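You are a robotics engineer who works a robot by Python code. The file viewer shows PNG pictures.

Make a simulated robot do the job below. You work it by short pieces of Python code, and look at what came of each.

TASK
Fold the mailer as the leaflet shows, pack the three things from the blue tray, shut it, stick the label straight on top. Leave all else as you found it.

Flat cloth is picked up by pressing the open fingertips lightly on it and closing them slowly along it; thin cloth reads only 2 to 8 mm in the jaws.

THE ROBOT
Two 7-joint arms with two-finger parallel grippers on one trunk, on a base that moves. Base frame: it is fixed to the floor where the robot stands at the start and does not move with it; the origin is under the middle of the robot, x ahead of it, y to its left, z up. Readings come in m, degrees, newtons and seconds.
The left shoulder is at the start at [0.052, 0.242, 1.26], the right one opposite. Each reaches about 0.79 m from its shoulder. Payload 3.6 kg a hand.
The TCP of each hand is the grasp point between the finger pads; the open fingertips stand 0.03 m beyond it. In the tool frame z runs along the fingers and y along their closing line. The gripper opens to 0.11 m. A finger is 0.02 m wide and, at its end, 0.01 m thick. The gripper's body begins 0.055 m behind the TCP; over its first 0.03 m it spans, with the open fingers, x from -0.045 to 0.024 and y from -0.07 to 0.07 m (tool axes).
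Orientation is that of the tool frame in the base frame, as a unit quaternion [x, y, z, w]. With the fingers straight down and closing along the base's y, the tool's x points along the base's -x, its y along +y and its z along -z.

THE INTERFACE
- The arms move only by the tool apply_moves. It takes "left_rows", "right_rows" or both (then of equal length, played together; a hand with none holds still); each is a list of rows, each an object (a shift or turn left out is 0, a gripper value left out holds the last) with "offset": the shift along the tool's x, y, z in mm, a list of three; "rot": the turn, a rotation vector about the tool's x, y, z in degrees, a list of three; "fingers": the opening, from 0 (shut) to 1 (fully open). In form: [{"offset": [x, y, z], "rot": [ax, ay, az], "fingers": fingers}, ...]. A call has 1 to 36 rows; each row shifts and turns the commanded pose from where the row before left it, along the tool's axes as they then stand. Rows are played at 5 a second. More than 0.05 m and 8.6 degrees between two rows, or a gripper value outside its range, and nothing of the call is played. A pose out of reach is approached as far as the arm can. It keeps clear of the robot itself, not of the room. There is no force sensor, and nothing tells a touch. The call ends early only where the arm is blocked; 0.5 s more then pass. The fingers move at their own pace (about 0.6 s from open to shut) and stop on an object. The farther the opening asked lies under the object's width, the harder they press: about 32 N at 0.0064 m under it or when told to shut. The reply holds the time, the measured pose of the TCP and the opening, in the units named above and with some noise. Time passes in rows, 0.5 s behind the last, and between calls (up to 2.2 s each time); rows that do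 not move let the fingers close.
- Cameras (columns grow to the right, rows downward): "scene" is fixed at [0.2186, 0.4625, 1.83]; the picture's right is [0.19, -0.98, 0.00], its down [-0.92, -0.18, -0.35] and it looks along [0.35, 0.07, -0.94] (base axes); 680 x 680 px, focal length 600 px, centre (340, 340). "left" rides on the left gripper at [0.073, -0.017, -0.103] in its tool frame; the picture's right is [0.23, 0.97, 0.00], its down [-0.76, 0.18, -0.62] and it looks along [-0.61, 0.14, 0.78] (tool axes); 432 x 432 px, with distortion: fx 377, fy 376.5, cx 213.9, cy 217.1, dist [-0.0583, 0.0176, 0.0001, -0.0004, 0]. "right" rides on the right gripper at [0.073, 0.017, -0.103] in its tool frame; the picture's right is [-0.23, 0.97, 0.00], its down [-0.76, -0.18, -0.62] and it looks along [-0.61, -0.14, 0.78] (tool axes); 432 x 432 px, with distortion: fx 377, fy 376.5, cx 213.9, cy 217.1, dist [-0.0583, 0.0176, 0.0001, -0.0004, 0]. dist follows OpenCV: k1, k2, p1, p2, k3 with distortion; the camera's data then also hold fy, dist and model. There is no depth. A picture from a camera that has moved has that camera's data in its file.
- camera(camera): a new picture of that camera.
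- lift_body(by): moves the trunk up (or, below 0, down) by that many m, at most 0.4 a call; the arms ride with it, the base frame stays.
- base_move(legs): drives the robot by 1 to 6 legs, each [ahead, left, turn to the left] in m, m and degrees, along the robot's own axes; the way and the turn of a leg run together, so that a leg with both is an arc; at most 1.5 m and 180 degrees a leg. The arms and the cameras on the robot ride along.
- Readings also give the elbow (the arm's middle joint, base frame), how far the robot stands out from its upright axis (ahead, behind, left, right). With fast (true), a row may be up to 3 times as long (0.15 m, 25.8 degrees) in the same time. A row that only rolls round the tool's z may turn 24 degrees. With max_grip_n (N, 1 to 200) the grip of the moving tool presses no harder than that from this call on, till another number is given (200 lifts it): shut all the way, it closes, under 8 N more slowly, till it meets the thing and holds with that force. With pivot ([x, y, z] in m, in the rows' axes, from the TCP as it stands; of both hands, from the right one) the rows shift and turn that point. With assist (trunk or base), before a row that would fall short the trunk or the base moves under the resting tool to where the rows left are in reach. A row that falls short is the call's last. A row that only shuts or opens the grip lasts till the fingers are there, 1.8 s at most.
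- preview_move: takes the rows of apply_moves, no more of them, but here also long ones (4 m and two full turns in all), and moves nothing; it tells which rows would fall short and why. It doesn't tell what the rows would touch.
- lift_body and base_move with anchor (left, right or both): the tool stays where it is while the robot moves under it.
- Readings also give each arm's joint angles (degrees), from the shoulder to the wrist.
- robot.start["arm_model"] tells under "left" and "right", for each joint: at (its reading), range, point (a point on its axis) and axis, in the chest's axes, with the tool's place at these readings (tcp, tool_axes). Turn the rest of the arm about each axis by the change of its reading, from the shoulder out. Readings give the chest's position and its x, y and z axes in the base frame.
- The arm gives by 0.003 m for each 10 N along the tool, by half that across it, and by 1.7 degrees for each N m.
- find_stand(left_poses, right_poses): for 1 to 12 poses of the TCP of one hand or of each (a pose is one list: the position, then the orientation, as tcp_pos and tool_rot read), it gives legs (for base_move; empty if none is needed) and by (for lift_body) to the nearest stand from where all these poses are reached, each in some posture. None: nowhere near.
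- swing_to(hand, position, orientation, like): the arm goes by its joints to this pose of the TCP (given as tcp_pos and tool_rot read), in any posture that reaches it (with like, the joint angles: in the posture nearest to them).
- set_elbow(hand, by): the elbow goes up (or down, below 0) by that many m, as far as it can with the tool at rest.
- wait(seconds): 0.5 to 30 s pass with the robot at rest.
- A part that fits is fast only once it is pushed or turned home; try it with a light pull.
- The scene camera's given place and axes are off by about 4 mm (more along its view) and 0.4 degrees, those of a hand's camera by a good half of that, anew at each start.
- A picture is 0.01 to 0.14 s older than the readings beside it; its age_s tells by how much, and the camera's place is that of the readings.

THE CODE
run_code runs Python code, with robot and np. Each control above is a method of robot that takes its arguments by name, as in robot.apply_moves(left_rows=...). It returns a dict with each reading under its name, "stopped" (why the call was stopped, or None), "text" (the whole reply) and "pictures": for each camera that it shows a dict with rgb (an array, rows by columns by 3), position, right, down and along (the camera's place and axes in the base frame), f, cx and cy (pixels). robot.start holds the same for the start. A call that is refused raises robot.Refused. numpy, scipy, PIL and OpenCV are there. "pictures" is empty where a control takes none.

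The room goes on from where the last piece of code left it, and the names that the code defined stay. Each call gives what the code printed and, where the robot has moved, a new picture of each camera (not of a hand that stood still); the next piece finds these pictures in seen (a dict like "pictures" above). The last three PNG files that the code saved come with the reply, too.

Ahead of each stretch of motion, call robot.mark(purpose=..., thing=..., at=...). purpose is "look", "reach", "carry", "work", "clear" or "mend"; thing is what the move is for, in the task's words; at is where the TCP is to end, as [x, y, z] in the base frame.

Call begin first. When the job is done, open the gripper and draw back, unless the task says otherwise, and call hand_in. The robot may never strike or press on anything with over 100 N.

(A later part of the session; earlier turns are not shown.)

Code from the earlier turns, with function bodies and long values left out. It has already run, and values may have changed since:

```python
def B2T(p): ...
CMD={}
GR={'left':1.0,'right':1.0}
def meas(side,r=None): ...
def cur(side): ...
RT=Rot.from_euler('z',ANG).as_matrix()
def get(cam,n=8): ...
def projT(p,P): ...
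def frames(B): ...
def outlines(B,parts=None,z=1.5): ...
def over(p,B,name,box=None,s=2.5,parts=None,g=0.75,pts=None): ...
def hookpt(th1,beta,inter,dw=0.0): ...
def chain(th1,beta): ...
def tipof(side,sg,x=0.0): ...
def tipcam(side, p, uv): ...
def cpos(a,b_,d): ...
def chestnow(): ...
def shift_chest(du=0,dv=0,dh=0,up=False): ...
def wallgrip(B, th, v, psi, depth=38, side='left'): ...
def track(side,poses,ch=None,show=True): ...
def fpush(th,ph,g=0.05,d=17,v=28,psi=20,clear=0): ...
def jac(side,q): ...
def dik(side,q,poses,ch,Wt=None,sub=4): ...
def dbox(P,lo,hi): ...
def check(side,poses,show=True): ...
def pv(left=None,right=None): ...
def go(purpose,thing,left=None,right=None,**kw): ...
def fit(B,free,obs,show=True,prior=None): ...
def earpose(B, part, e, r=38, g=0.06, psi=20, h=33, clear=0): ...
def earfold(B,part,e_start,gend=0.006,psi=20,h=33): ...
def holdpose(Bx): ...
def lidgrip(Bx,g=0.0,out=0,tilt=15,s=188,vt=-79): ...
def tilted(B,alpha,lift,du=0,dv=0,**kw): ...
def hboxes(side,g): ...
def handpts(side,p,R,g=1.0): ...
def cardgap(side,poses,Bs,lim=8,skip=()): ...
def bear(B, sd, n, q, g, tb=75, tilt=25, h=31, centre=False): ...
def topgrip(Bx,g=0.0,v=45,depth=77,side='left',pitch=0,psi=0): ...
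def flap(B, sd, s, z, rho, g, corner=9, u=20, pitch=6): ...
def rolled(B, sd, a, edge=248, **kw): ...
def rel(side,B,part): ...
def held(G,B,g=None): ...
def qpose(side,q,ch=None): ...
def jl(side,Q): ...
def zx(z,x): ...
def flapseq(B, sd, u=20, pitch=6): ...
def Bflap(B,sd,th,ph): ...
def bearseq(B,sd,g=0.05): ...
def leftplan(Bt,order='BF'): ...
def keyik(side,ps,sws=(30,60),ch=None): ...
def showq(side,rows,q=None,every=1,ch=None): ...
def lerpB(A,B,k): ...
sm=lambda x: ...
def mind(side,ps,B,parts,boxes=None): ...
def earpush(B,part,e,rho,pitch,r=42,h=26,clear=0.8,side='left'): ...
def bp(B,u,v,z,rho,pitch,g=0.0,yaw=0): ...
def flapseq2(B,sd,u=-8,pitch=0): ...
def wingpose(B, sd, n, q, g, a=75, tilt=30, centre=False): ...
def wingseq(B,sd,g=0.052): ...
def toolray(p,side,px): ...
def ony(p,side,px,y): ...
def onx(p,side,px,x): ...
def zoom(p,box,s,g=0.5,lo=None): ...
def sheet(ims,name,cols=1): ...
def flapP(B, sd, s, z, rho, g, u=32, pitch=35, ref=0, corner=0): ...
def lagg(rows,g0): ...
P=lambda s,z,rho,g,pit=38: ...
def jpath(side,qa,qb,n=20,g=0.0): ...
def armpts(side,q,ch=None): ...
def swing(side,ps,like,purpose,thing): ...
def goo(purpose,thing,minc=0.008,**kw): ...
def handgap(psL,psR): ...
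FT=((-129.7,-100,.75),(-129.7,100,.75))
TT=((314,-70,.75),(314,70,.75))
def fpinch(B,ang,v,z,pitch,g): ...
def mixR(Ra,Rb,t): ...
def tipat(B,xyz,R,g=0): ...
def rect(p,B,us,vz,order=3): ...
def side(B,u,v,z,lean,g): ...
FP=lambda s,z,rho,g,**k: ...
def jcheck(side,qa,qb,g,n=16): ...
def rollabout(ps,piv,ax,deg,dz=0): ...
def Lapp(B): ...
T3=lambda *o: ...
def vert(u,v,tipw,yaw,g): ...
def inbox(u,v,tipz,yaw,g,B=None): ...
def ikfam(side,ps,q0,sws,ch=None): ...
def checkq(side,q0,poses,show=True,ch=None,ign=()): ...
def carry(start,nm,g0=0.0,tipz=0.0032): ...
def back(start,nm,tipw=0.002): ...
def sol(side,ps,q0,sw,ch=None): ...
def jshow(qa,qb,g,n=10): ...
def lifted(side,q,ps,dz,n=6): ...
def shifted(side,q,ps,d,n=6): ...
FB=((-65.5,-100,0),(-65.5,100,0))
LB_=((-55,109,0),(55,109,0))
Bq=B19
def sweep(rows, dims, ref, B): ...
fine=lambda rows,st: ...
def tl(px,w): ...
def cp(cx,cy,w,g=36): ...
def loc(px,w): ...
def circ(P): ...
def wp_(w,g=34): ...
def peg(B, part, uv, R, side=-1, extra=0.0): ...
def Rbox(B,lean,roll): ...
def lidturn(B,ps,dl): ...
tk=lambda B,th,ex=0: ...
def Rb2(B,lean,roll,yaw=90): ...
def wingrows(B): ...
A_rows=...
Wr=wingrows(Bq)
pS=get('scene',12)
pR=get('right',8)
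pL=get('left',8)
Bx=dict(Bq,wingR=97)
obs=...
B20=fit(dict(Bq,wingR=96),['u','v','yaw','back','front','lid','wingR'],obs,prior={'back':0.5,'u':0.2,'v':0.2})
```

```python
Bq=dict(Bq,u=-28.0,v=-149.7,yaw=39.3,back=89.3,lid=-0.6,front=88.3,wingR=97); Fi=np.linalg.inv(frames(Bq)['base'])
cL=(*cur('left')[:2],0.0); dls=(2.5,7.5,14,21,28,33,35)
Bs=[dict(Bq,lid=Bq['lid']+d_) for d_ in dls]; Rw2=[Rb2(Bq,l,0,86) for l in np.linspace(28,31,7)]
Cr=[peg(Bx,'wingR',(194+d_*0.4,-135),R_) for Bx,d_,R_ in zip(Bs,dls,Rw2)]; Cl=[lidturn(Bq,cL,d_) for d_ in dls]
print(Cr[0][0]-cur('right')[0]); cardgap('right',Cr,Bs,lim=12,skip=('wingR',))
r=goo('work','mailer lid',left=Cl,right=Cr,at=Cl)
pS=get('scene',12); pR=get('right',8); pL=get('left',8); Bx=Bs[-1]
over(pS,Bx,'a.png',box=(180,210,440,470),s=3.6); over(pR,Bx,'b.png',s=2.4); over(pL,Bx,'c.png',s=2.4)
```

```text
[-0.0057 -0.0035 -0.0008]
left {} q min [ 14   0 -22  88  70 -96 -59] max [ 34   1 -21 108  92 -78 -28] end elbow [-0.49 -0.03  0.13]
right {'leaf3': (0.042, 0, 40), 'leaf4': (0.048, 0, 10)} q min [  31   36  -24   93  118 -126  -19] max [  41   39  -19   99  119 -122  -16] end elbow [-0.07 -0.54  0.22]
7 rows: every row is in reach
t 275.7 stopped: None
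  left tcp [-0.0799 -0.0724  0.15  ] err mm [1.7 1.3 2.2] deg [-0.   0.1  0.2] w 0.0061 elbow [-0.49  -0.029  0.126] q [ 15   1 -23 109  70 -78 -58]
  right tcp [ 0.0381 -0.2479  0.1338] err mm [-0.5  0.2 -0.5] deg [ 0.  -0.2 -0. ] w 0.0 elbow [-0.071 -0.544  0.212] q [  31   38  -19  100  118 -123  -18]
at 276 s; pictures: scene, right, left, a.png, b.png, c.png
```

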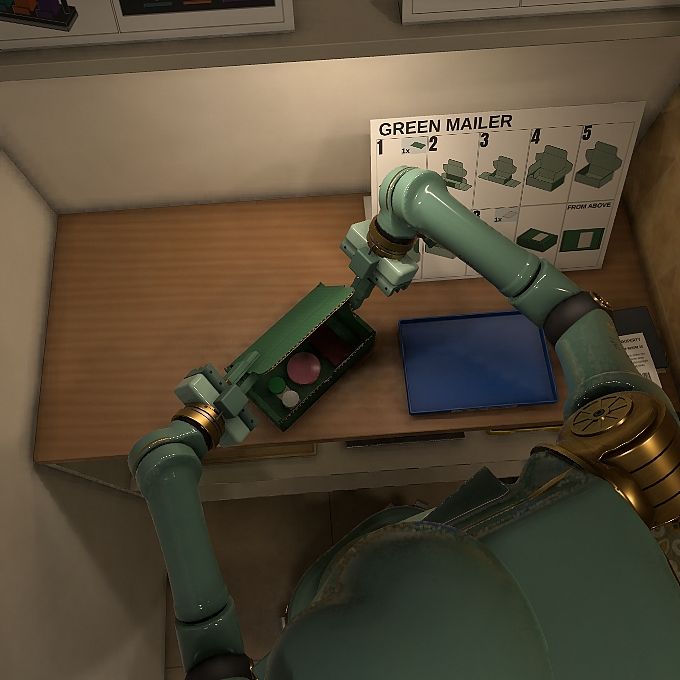

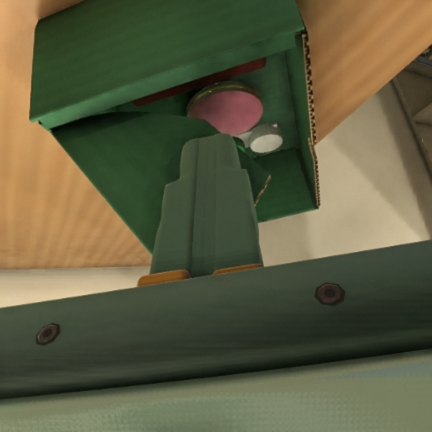

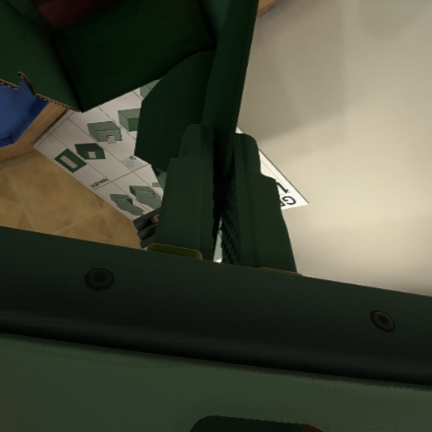

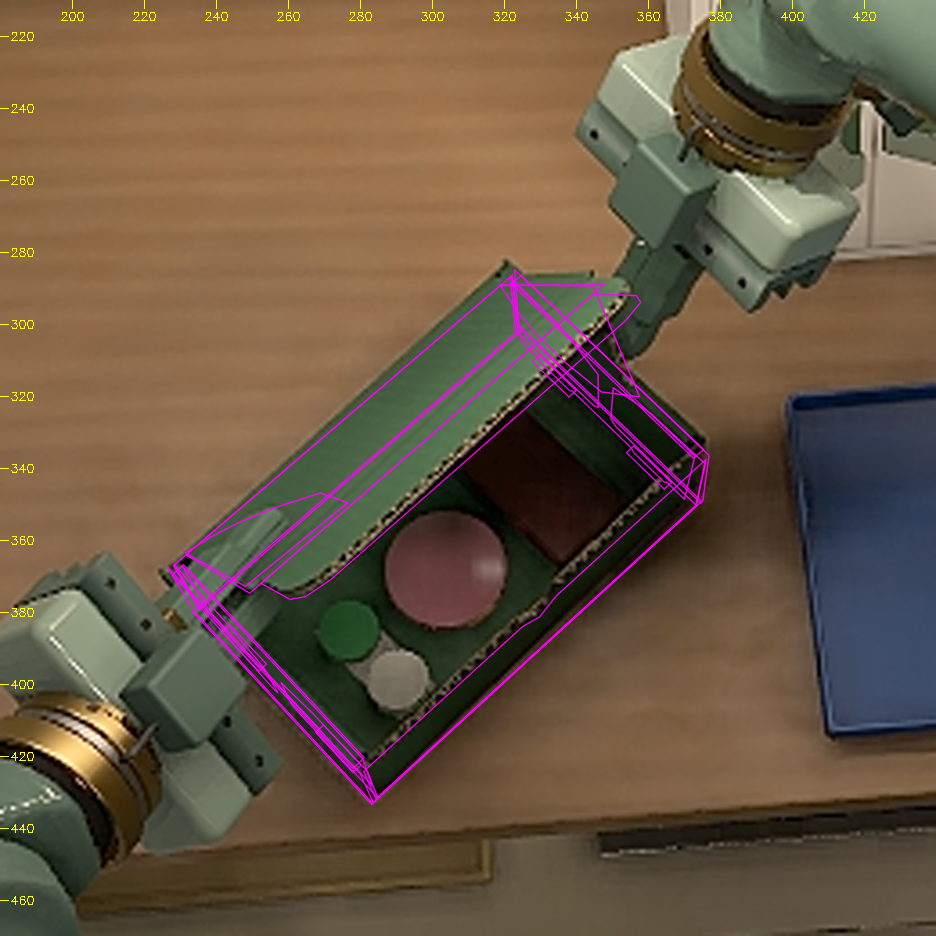

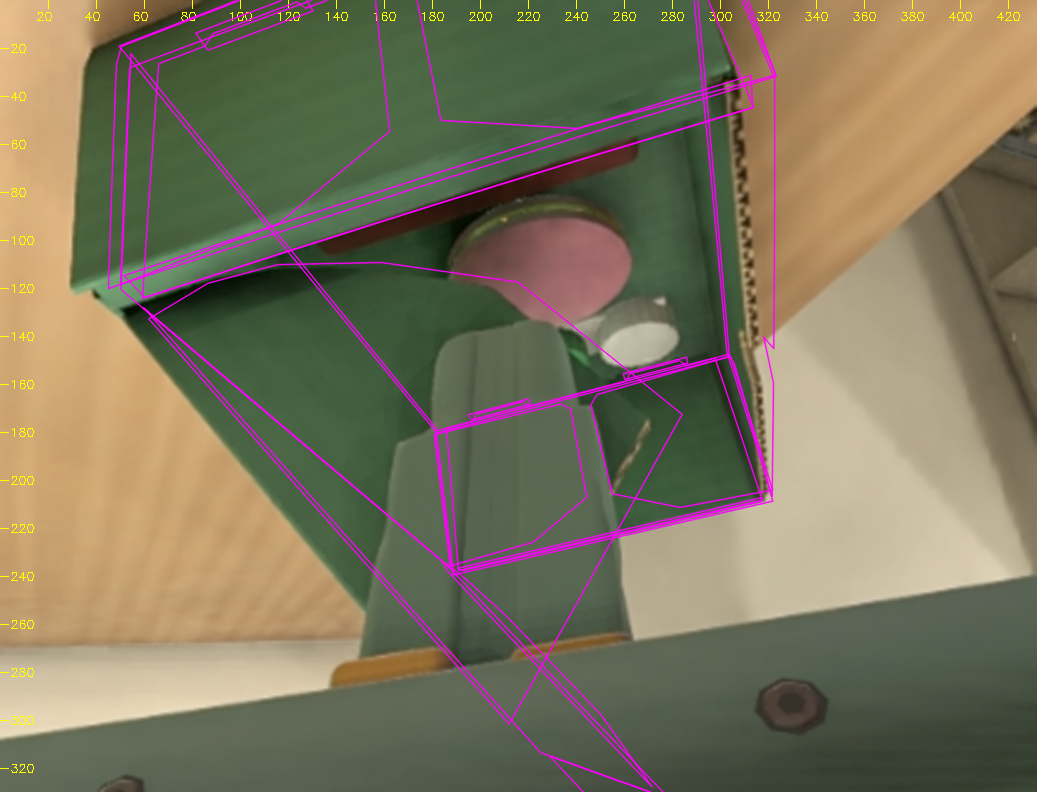

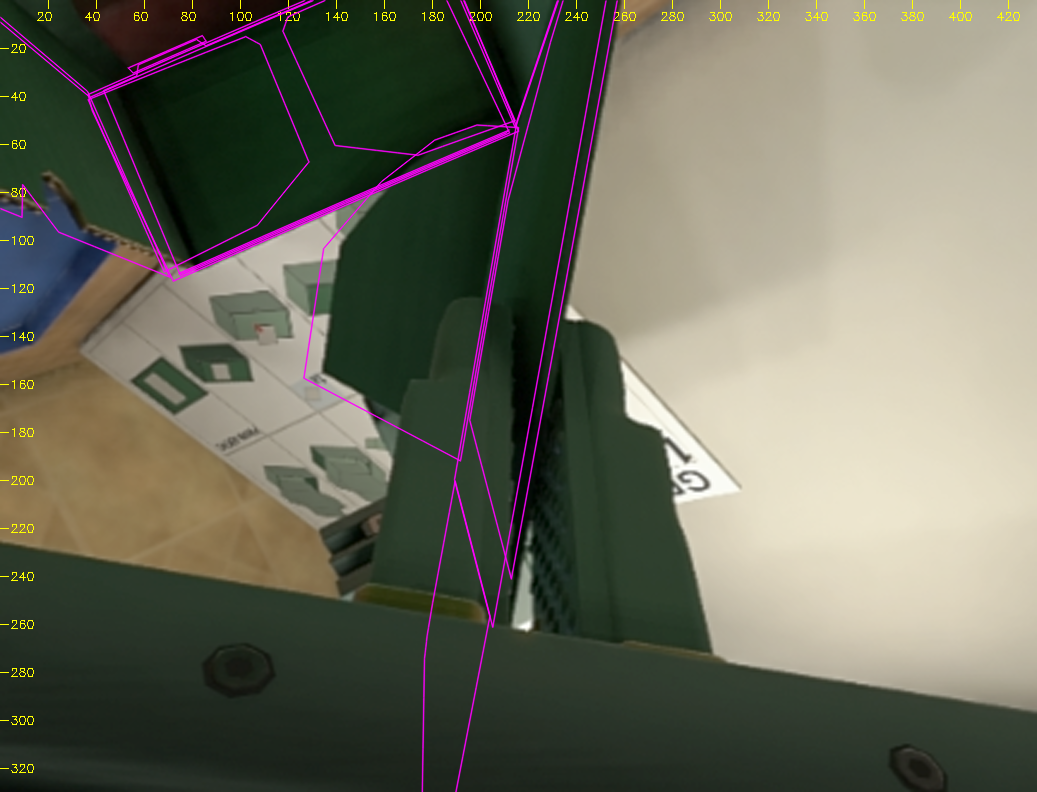

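```python
import inspect
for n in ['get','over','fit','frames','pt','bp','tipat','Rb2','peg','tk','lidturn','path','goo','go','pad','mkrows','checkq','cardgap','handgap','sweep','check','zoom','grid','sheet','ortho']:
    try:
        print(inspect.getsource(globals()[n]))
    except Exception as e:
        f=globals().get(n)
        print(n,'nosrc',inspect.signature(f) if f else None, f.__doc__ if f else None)
print(Bq); print(Bs[-1])
```

```text
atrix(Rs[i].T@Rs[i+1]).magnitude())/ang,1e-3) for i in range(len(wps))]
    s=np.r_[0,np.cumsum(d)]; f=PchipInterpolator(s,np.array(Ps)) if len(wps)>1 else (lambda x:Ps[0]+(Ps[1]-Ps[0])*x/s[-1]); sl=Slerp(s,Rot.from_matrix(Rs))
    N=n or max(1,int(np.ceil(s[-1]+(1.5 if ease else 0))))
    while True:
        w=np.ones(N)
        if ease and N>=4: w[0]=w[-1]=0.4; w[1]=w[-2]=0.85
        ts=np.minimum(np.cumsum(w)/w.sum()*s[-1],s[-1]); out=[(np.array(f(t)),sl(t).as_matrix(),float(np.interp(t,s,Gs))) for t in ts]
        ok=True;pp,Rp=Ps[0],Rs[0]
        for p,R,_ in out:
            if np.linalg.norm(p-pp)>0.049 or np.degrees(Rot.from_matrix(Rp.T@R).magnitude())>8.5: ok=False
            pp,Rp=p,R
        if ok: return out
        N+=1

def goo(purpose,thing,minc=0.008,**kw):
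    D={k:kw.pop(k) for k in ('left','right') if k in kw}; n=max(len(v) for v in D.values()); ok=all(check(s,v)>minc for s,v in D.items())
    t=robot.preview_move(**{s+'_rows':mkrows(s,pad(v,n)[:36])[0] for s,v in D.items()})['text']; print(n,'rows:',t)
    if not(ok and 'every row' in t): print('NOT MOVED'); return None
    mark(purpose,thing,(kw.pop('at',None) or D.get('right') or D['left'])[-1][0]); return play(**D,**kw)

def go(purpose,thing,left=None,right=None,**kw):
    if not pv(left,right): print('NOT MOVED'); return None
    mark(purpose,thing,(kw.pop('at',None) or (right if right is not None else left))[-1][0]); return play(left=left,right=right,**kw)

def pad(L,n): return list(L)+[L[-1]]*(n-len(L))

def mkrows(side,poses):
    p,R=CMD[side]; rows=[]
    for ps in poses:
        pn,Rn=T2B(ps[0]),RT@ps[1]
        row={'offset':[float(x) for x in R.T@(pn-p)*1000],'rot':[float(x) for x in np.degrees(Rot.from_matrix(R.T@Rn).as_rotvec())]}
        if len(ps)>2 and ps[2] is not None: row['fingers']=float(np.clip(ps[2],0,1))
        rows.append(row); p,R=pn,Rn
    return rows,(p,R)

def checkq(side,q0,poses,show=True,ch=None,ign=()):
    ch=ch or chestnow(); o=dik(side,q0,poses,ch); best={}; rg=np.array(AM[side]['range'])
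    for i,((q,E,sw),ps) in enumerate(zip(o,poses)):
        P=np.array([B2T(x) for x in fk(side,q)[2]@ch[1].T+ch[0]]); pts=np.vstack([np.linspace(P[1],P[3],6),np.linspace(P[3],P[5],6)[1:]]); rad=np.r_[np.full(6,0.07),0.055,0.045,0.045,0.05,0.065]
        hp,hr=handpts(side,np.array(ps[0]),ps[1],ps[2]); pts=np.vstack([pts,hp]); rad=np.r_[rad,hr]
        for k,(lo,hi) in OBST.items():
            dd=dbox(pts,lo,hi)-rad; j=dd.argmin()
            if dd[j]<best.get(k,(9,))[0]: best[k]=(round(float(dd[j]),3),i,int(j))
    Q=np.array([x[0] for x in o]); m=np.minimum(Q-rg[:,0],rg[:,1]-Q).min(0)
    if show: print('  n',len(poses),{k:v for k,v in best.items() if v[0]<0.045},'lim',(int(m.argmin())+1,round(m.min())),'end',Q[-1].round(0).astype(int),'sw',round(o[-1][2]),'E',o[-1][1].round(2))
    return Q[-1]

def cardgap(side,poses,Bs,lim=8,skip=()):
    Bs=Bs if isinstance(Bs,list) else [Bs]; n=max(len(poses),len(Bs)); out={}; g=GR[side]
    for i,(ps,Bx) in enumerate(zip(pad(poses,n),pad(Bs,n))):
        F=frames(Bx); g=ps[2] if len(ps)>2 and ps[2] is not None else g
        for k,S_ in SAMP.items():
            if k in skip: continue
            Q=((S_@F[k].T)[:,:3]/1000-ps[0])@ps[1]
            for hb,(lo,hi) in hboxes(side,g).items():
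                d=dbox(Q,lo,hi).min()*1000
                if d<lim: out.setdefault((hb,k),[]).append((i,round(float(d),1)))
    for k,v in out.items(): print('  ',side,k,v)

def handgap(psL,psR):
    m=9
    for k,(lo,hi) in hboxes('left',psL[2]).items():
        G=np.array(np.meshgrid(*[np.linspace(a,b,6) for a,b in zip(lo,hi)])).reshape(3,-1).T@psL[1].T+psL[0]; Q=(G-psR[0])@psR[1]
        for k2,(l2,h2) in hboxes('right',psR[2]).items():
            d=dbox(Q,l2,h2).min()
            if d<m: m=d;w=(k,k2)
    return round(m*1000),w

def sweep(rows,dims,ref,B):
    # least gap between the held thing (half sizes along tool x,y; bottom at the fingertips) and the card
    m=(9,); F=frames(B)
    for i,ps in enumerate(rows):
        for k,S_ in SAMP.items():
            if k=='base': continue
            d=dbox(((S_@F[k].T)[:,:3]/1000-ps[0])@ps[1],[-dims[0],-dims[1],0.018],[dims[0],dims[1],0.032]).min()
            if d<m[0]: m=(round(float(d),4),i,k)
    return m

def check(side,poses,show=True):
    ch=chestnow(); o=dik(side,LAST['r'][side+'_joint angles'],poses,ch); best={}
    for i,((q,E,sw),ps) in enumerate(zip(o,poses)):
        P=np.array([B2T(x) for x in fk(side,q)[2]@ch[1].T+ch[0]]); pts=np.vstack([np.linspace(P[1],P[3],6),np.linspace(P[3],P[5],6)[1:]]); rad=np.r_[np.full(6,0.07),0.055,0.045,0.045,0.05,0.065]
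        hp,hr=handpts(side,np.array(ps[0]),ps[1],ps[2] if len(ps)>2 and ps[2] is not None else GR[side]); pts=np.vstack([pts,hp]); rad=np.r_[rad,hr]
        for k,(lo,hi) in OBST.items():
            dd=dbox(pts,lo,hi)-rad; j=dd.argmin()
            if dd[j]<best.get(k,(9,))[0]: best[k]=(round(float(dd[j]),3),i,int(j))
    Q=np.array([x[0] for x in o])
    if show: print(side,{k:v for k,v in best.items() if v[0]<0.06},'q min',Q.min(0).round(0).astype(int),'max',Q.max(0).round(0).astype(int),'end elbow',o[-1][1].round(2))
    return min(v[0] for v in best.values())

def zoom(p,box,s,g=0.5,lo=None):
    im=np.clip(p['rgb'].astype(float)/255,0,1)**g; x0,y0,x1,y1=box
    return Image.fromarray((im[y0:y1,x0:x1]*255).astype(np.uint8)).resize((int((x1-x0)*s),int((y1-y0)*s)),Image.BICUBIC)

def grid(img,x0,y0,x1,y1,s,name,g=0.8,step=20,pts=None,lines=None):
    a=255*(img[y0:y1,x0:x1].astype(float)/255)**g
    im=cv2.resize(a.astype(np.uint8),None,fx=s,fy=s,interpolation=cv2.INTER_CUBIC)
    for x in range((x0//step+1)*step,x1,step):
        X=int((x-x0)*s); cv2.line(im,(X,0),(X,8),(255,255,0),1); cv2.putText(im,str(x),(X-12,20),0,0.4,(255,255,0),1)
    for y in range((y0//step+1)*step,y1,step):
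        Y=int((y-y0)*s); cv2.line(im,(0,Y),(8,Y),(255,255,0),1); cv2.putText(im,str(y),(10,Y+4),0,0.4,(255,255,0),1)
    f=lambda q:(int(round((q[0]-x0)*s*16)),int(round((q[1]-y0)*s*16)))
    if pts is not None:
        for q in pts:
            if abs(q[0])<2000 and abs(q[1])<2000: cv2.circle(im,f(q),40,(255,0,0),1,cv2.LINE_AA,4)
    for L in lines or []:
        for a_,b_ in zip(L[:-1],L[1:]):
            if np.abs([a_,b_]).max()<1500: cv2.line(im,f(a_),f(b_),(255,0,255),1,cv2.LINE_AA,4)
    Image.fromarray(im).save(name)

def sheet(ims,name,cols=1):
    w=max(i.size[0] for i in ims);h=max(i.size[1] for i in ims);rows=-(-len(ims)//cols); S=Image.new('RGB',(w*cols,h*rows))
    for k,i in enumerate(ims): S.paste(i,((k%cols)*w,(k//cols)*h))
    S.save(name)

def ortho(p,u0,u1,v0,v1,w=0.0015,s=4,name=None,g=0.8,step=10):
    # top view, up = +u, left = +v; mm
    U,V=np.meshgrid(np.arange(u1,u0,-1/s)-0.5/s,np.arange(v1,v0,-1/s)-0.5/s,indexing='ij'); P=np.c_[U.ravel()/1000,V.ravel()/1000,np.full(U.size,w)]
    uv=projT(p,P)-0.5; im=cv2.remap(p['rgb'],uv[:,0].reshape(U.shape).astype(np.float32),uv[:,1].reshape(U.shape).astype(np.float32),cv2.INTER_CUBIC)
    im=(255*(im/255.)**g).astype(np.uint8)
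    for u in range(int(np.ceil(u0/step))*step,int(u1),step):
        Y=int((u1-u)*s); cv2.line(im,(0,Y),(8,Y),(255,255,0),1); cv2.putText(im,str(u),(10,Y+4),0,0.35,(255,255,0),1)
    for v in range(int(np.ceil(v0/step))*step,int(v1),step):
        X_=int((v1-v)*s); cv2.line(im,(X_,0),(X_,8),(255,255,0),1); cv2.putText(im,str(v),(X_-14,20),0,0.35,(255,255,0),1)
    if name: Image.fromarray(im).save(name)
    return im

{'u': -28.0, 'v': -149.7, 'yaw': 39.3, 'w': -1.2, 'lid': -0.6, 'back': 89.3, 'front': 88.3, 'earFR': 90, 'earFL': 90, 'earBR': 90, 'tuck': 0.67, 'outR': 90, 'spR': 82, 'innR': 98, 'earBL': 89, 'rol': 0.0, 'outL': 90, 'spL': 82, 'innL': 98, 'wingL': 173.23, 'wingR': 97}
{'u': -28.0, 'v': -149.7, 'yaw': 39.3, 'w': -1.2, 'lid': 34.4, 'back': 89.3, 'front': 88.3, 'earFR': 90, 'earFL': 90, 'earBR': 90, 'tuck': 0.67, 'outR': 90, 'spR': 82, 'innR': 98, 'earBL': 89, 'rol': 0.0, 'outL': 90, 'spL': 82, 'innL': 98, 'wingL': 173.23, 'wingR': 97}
at 276 s; pictures: none, as the robot has not moved
```

```python
Bn=dict(Bs[-1]); Bn['yaw']=40.5; Bn['u']+=2.8; Bn['v']+=2.3
pS=get('scene',4); pR=get('right',4); pL=get('left',4)
c=projT(pS,np.array([[-0.028,-0.15,0.07]]))[0]; print(c)
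x0,y0=int(c[0])-110,int(c[1])-110
over(pS,Bn,'a.png',(x0,y0,x0+220,y0+220),4.5,0.7); over(pR,Bn,'b.png',(0,0,432,432),2.3,0.7); over(pL,Bn,'c.png',(0,0,432,432),2.3,0.7)
```

```text
[302.2855 350.9664]
Traceback (most recent call last):
  File "code220", line 5, in <module>
    over(pS,Bn,'a.png',(x0,y0,x0+220,y0+220),4.5,0.7); over(pR,Bn,'b.png',(0,0,432,432),2.3,0.7); over(pL,Bn,'c.png',(0,0,432,432),2.3,0.7)
    ~~~~^^^^^^^^^^^^^^^^^^^^^^^^^^^^^^^^^^^^^^^^^^^^^
  File "code21", line 36, in over
    for k,Q in (outlines(B,parts).items() if B is not None else []):
                ~~~~~~~~^^^^^^^^^
  File "code21", line 31, in outlines
    if parts and k not in parts: continue
                 ^^^^^^^^^^^^^^
TypeError: argument of type 'float' is not iterable
at 276 s; pictures: none, as the robot has not moved
```

```python
over(pS,Bn,'a.png',(x0,y0,x0+220,y0+220),4.5,g=0.7); over(pR,Bn,'b.png',(0,0,432,432),2.3,g=0.7); over(pL,Bn,'c.png',(0,0,432,432),2.3,g=0.7)
```

```text
at 276 s; pictures: a.png, b.png, c.png
```

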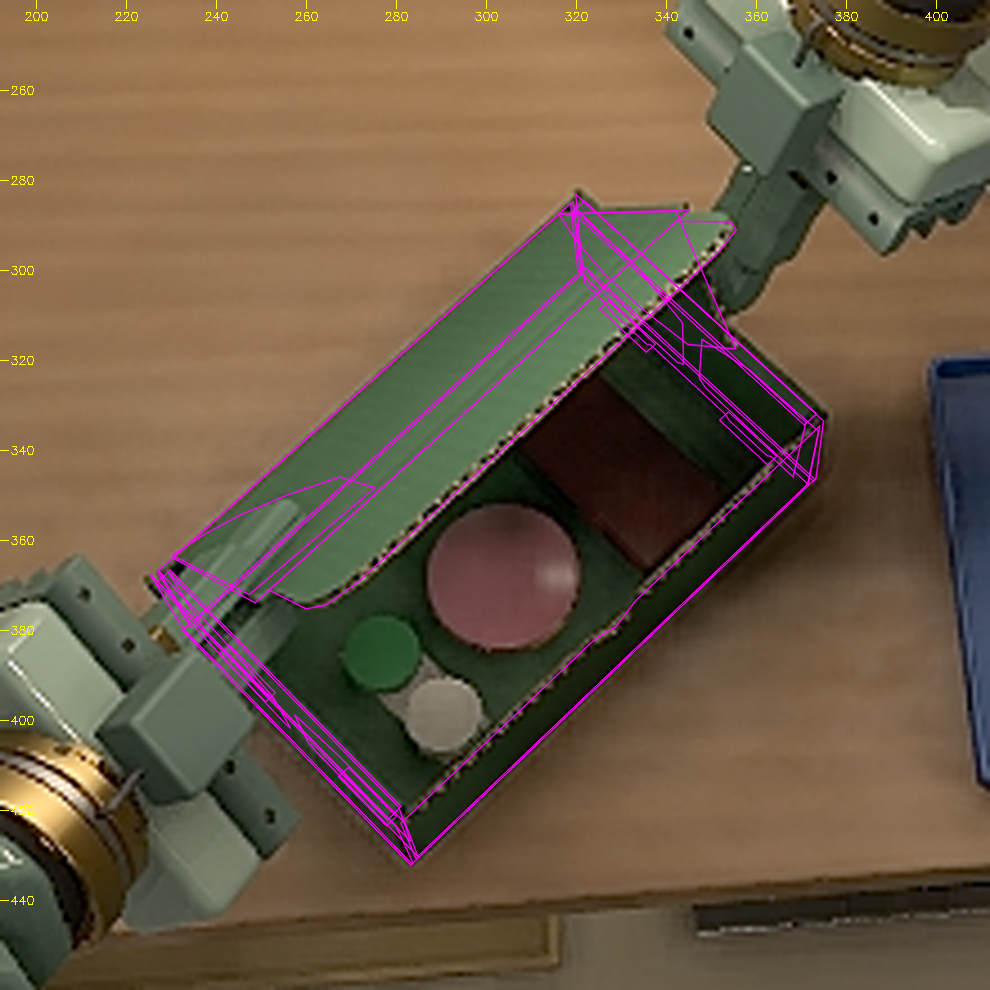

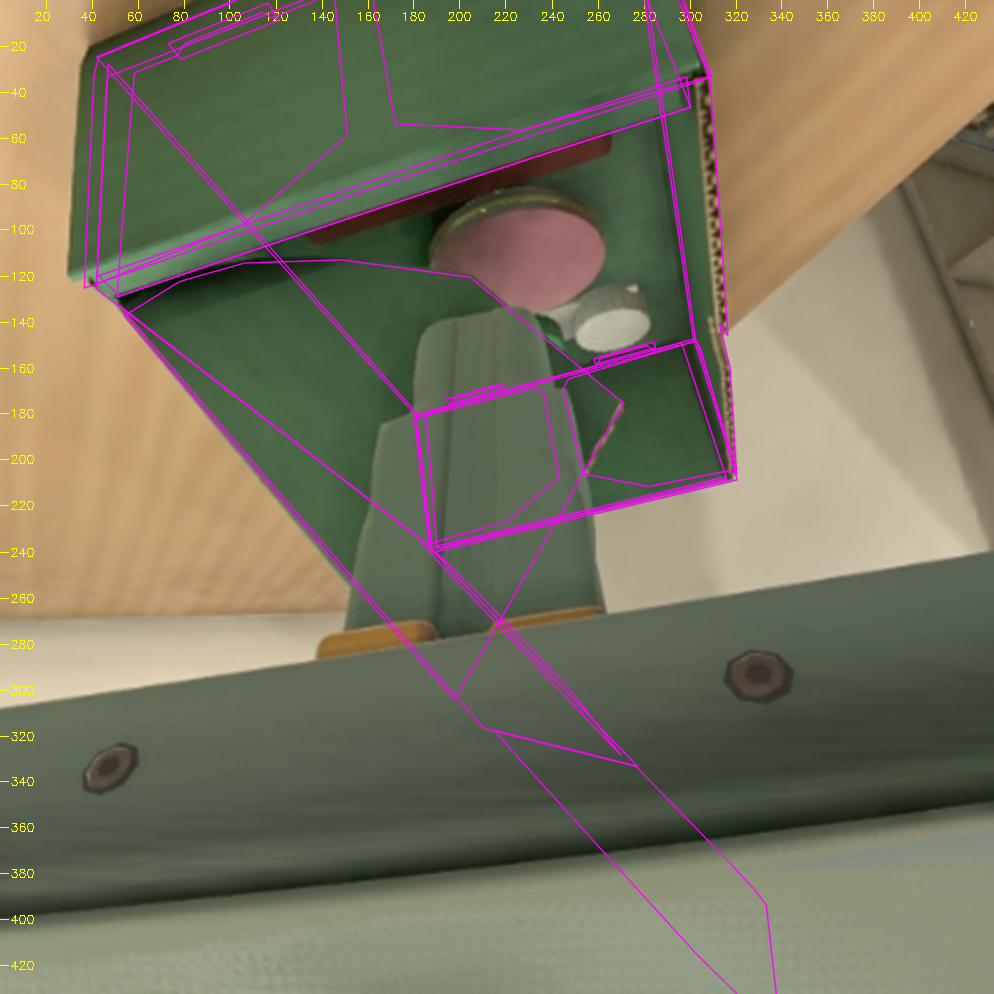

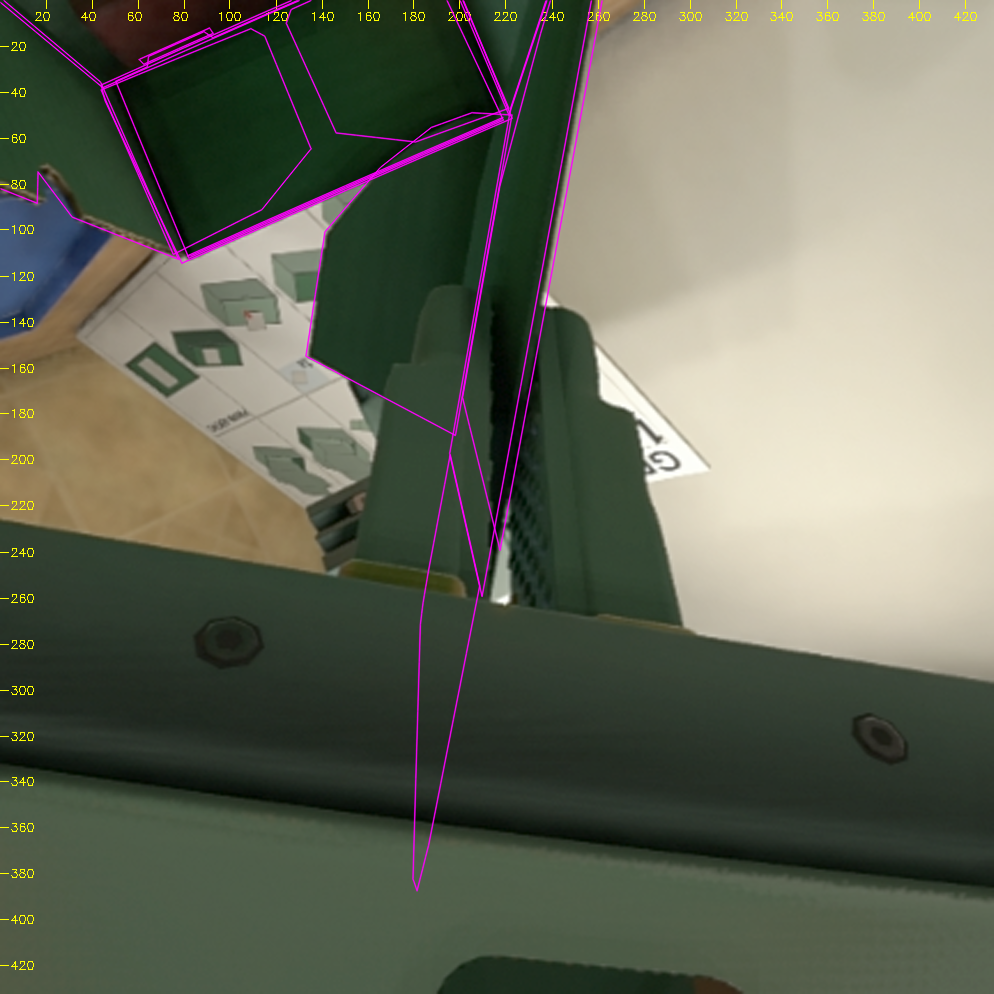

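```python
over(pS,None,'a.png',(210,270,390,440),6,g=0.6); over(pR,None,'b.png',(0,0,340,270),3.2,g=0.7); over(pL,None,'c.png',(0,0,300,240),3.5,g=0.5)
```

```text
at 276 s; pictures: a.png, b.png, c.png
```

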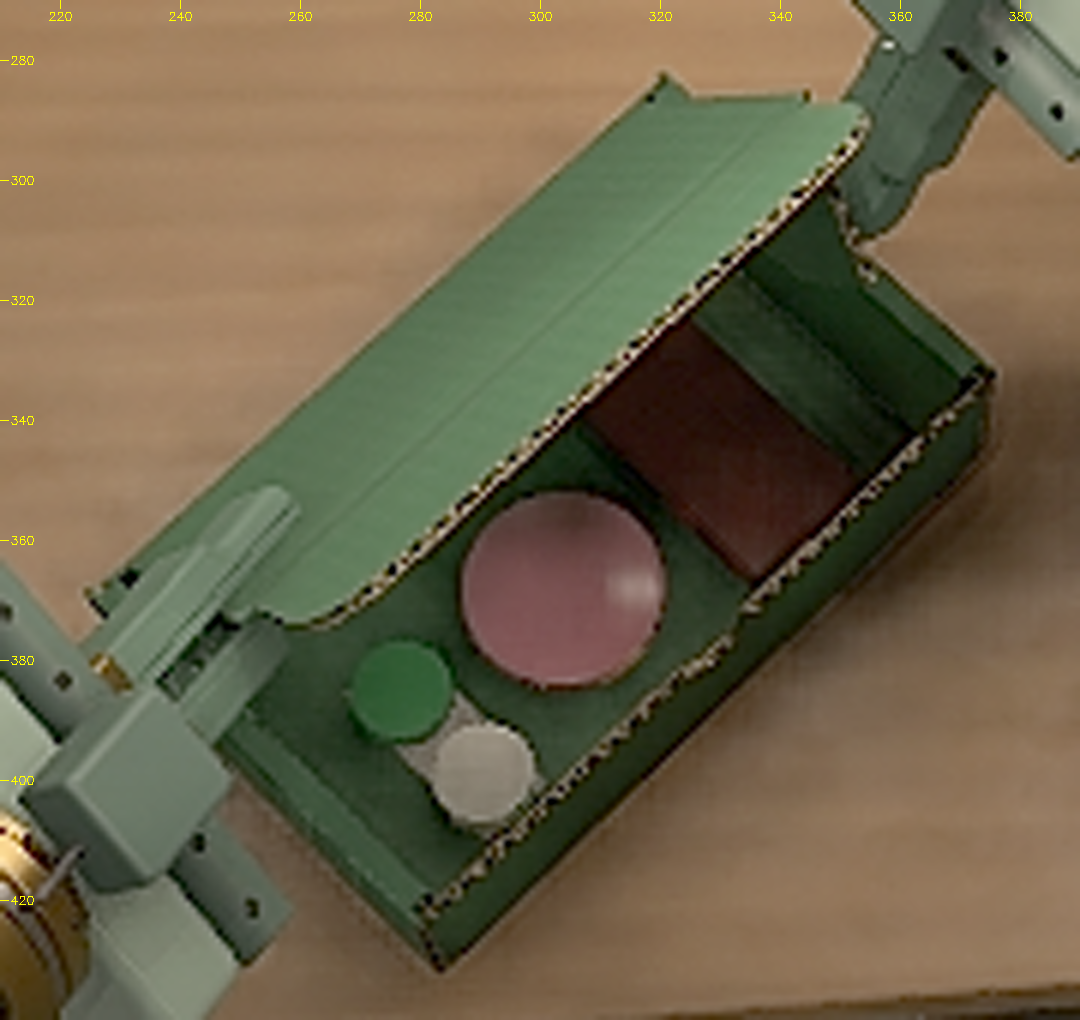

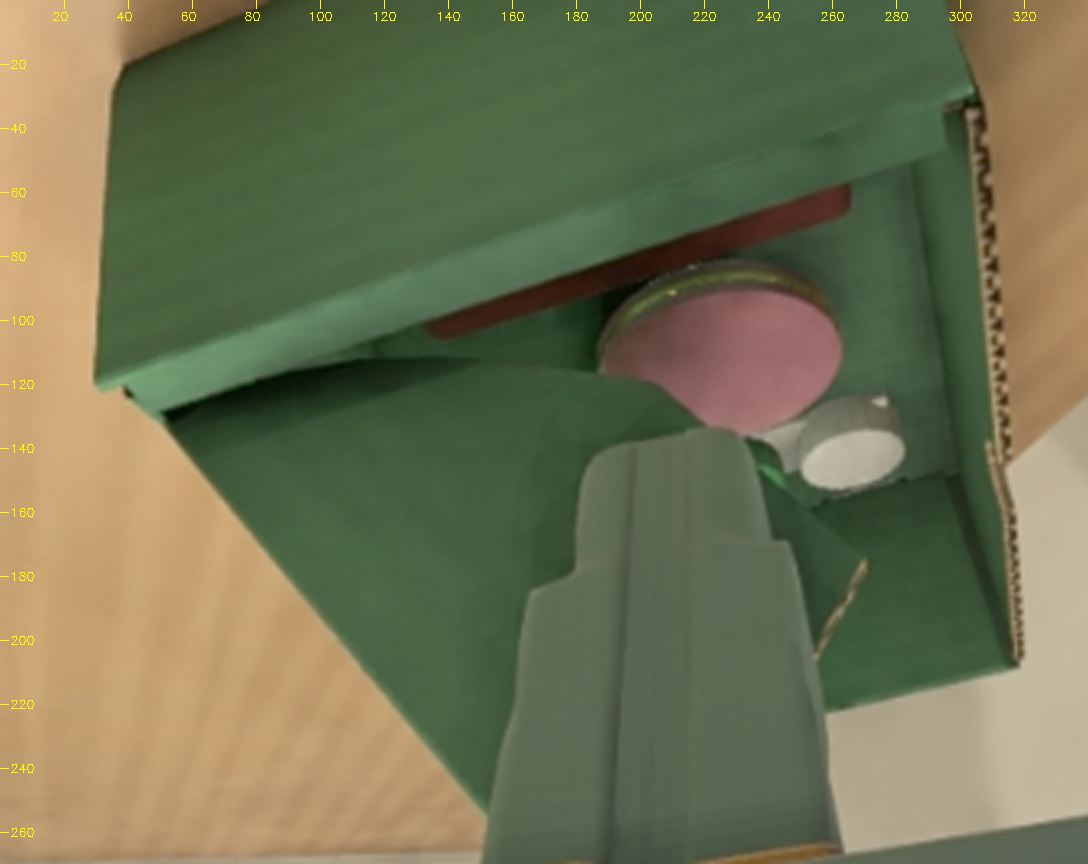

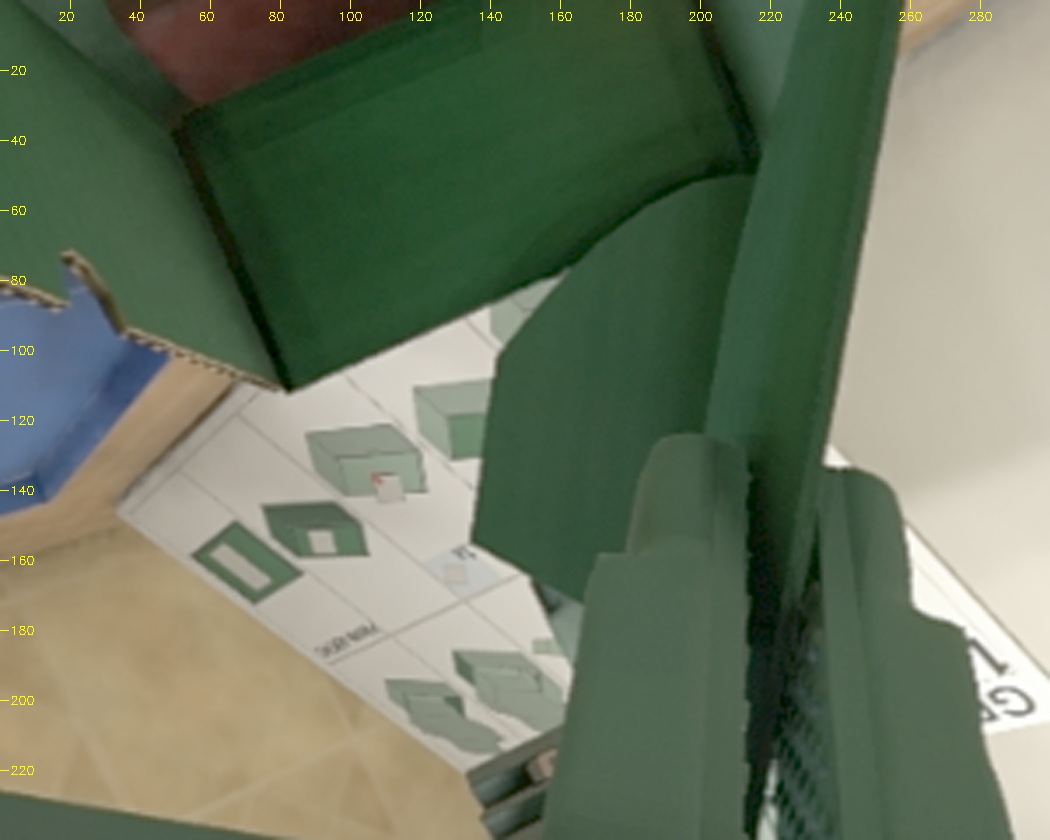

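```python
S6=lambda x,y:(210+x/6,270+y/6); R3=lambda x,y:(x/3.2,y/3.2); L3=lambda x,y:(x/3.5,y/3.5)
obs=[(pS,'front',FT,S6(*q)) for q in ((430,905),(600,750),(800,560),(975,390))]+[(pS,'base',FB,S6(*q)) for q in ((470,945),(720,700),(960,470))]+[(pS,'tuck',TT,S6(*q)) for q in ((400,570),(600,380),(820,178))]
obs+=[(pS,'lid',((254,-90,-0.6),(254,90,-0.6)),S6(*q)) for q in ((300,560),(550,320),(750,145))]+[(pS,'back',((130,-100,-0.6),(130,100,-0.6)),S6(*q)) for q in ((110,570),(400,307),(640,92))]
obs+=[(pR,'front',FT,R3(*q)) for q in ((975,130),(995,300),(1003,430),(1013,550),(1017,650))]
RTI=((-55,-99.65,68.3),(55,-99.65,68.3)); LTO=((-55,104,68.5),(55,104,68.5)); RTO=((-55,-104,68.5),(55,-104,68.5))
obs+=[(pR,'base',RTI,R3(*q)) for q in ((860,172),(600,258),(380,335))]+[(pR,'base',LTO,R3(*q)) for q in ((830,710),(1010,665))]
obs+=[(pL,'base',RTO,L3(*q)) for q in ((300,388),(550,273))]+[(pL,'front',FT,L3(*q)) for q in ((140,337),(270,385))]
obs+=[(pS,'base',((-55,109,0),(55,109,0)),S6(*q)) for q in ((240,775),(400,930))]+[(pS,'base',((-55,-109,67),(55,-109,67)),S6(*q)) for q in ((900,280),(985,360))]
B1=fit(Bn,['u','v','yaw','back','lid','front','tuck'],obs,prior={'back':0.3,'front':0.3})
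print(180-B1['back']-B1['lid'])
over(pS,B1,'a.png',(210,270,390,440),6,g=0.6); over(pR,B1,'b.png',(0,0,340,270),3.2,g=0.7); over(pL,B1,'c.png',(0,0,300,240),3.5,g=0.5)
for s in ('left','right'): print(s,inbox(B1,meas(s)) if False else '',meas(s)[0],cur(s)[0])
```

```text
{'u': -21.57, 'v': -148.46, 'yaw': 40.77, 'back': 91.41, 'lid': 32.41, 'front': 88.16, 'tuck': 0.33} res [ 0.6 -0.3 -0.5 -0.2 -0.2  0.3  0.1 -0.4  0.3  0.1 -0.6  0.8 -0.1 -0.3  0.  -0.   0.3 -1.  -0.1 -0.1  1.1  0.9  0.8  0.  -0.1  0.4 -1.4 -2.3 -0.2  0.7 -1.8
 -0.9 -0.7 -1. ]
56.18000000000001
left  [0.4587 0.6581 0.9814] [-0.0816 -0.0737  0.1478]
right  [0.6194 0.5206 0.9652] [ 0.0387 -0.2481  0.1343]
at 276 s; pictures: a.png, b.png, c.png
```

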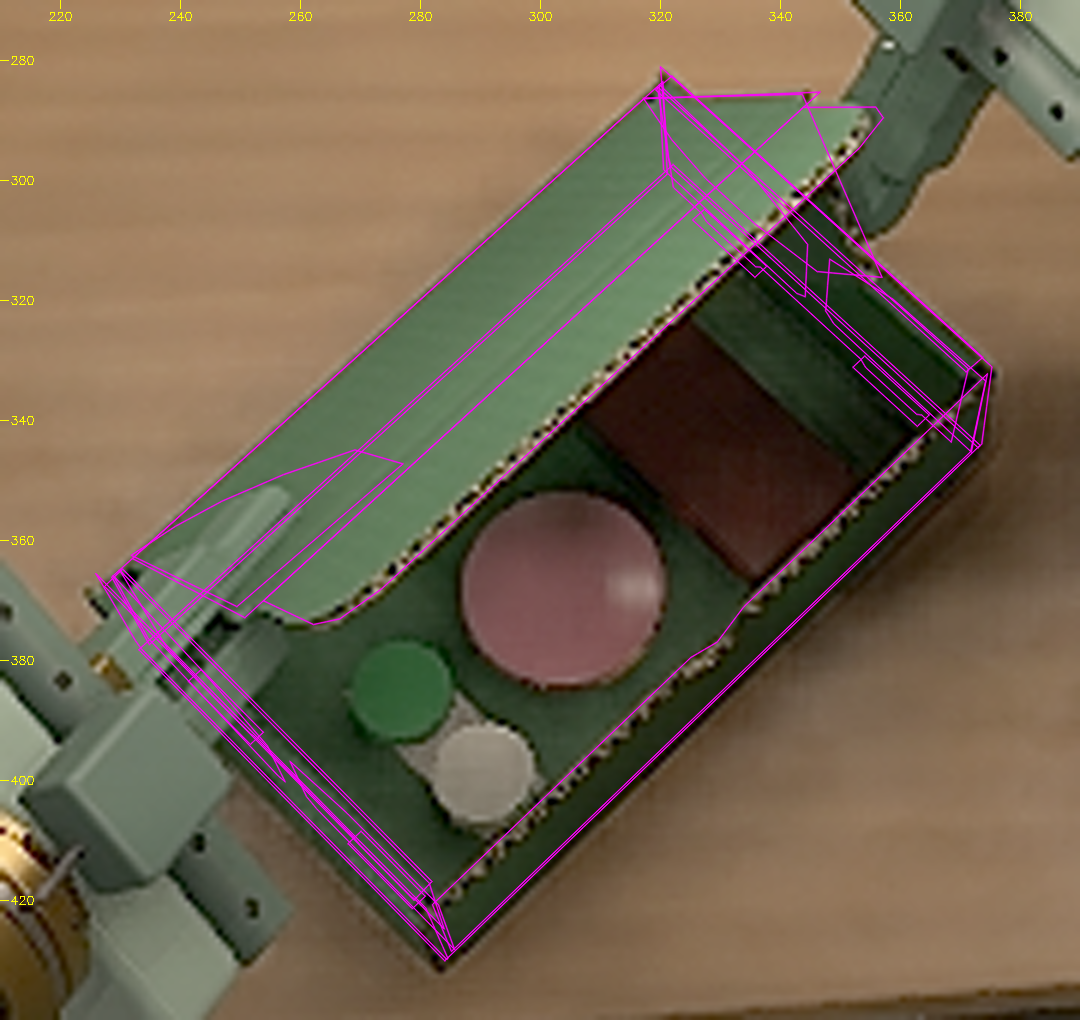

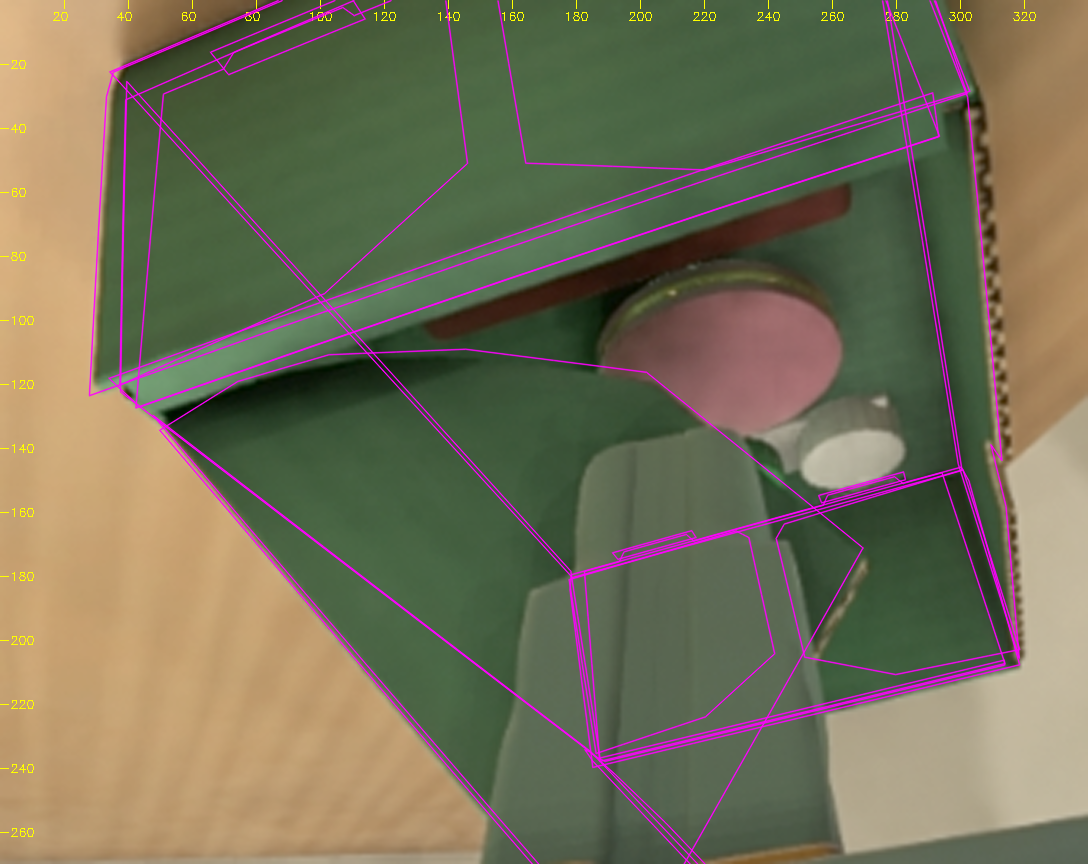

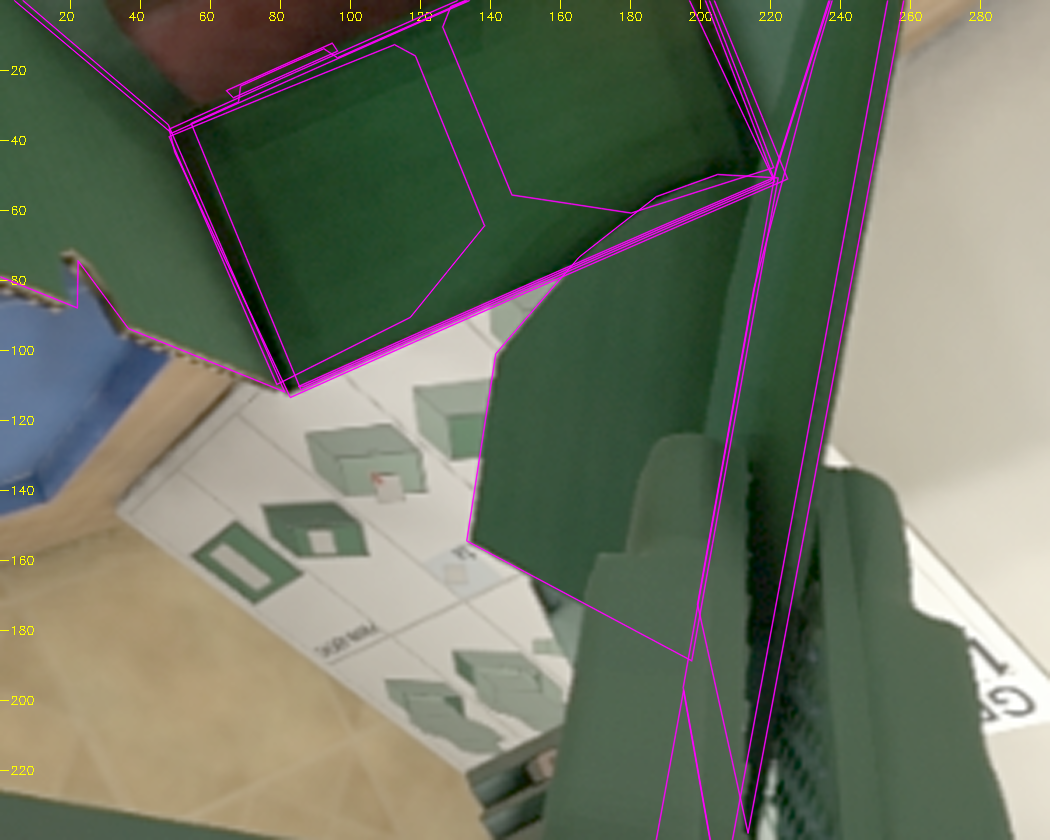

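```python
B2=dict(Bn,u=-23.2,v=-147.6,yaw=40.6,back=90.4,lid=33.4,front=88.2,tuck=0.4)
inb=lambda B,p:(np.linalg.inv(frames(B)['base'])@np.r_[np.array(p)*1000,1])[:3]
alpha=lambda B,a:dict(B,lid=180-a-B['back'])
for a in (56,50,45,40,33):
    Q=outlines(alpha(B2,a),['wingR'])['wingR']; print(a,np.array([inb(B2,q) for q in Q]).round(0)[:,[0,1,2]].tolist()[:12])
cmdT=lambda s:(B2T(CMD[s][0]),RT.T@CMD[s][1],GR[s])
cL0=cmdT('left'); cR0=cmdT('right'); print(cL0[0],cR0[0],GR)
print('R tip',inb(B2,cR0[0]+0.03*cR0[1][:,2]),(frames(B2)['base'][:3,:3].T@cR0[1]).round(2))
Fl=np.linalg.inv(frames(B2)['lid']); print('L in lid',(Fl@np.r_[cL0[0]*1000,1]).round(1),(Fl[:3,:3]@cL0[1]).round(3), (Fl@np.r_[cur('left')[0]*1000,1]).round(1))
```

```text
56 [[62.0, -96.0, 69.0], [59.0, -96.0, 67.0], [56.0, -95.0, 66.0], [53.0, -95.0, 64.0], [50.0, -95.0, 63.0], [50.0, -95.0, 63.0], [46.0, -94.0, 63.0], [42.0, -94.0, 63.0], [38.0, -93.0, 63.0], [34.0, -93.0, 62.0], [34.0, -93.0, 62.0], [29.0, -93.0, 64.0]]
50 [[62.0, -96.0, 69.0], [59.0, -96.0, 67.0], [56.0, -95.0, 65.0], [53.0, -95.0, 63.0], [50.0, -95.0, 62.0], [50.0, -95.0, 62.0], [46.0, -94.0, 61.0], [42.0, -94.0, 60.0], [39.0, -93.0, 60.0], [35.0, -93.0, 59.0], [35.0, -93.0, 59.0], [29.0, -93.0, 60.0]]
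45 [[62.0, -96.0, 68.0], [59.0, -96.0, 66.0], [56.0, -95.0, 64.0], [53.0, -95.0, 62.0], [50.0, -95.0, 60.0], [50.0, -95.0, 60.0], [47.0, -94.0, 59.0], [43.0, -94.0, 59.0], [39.0, -93.0, 58.0], [36.0, -93.0, 57.0], [36.0, -93.0, 57.0], [30.0, -93.0, 57.0]]
40 [[62.0, -96.0, 68.0], [59.0, -96.0, 66.0], [56.0, -95.0, 64.0], [54.0, -95.0, 61.0], [51.0, -95.0, 59.0], [51.0, -95.0, 59.0], [47.0, -94.0, 58.0], [44.0, -94.0, 57.0], [40.0, -93.0, 56.0], [37.0, -93.0, 54.0], [37.0, -93.0, 54.0], [31.0, -93.0, 54.0]]
33 [[62.0, -96.0, 68.0], [59.0, -96.0, 65.0], [57.0, -95.0, 63.0], [54.0, -95.0, 60.0], [52.0, -95.0, 58.0], [52.0, -95.0, 58.0], [49.0, -94.0, 56.0], [45.0, -94.0, 54.0], [42.0, -93.0, 53.0], [38.0, -93.0, 51.0], [38.0, -93.0, 51.0], [33.0, -93.0, 50.0]]
[-0.0816 -0.0737  0.1478] [ 0.0387 -0.2481  0.1343] {'left': 0.0, 'right': 0.0}
R tip [ -18.0736 -101.1197  109.7919] [[-0.09 -1.    0.01]
 [-0.85  0.08  0.51]
 [-0.51  0.04 -0.86]]
L in lid [231.9  94.1   4.7   1. ] [[-0.872  0.018 -0.489]
 [ 0.488 -0.036 -0.872]
 [-0.033 -0.999  0.023]] [231.9  94.1   4.7   1. ]
at 276 s; pictures: none, as the robot has not moved
```

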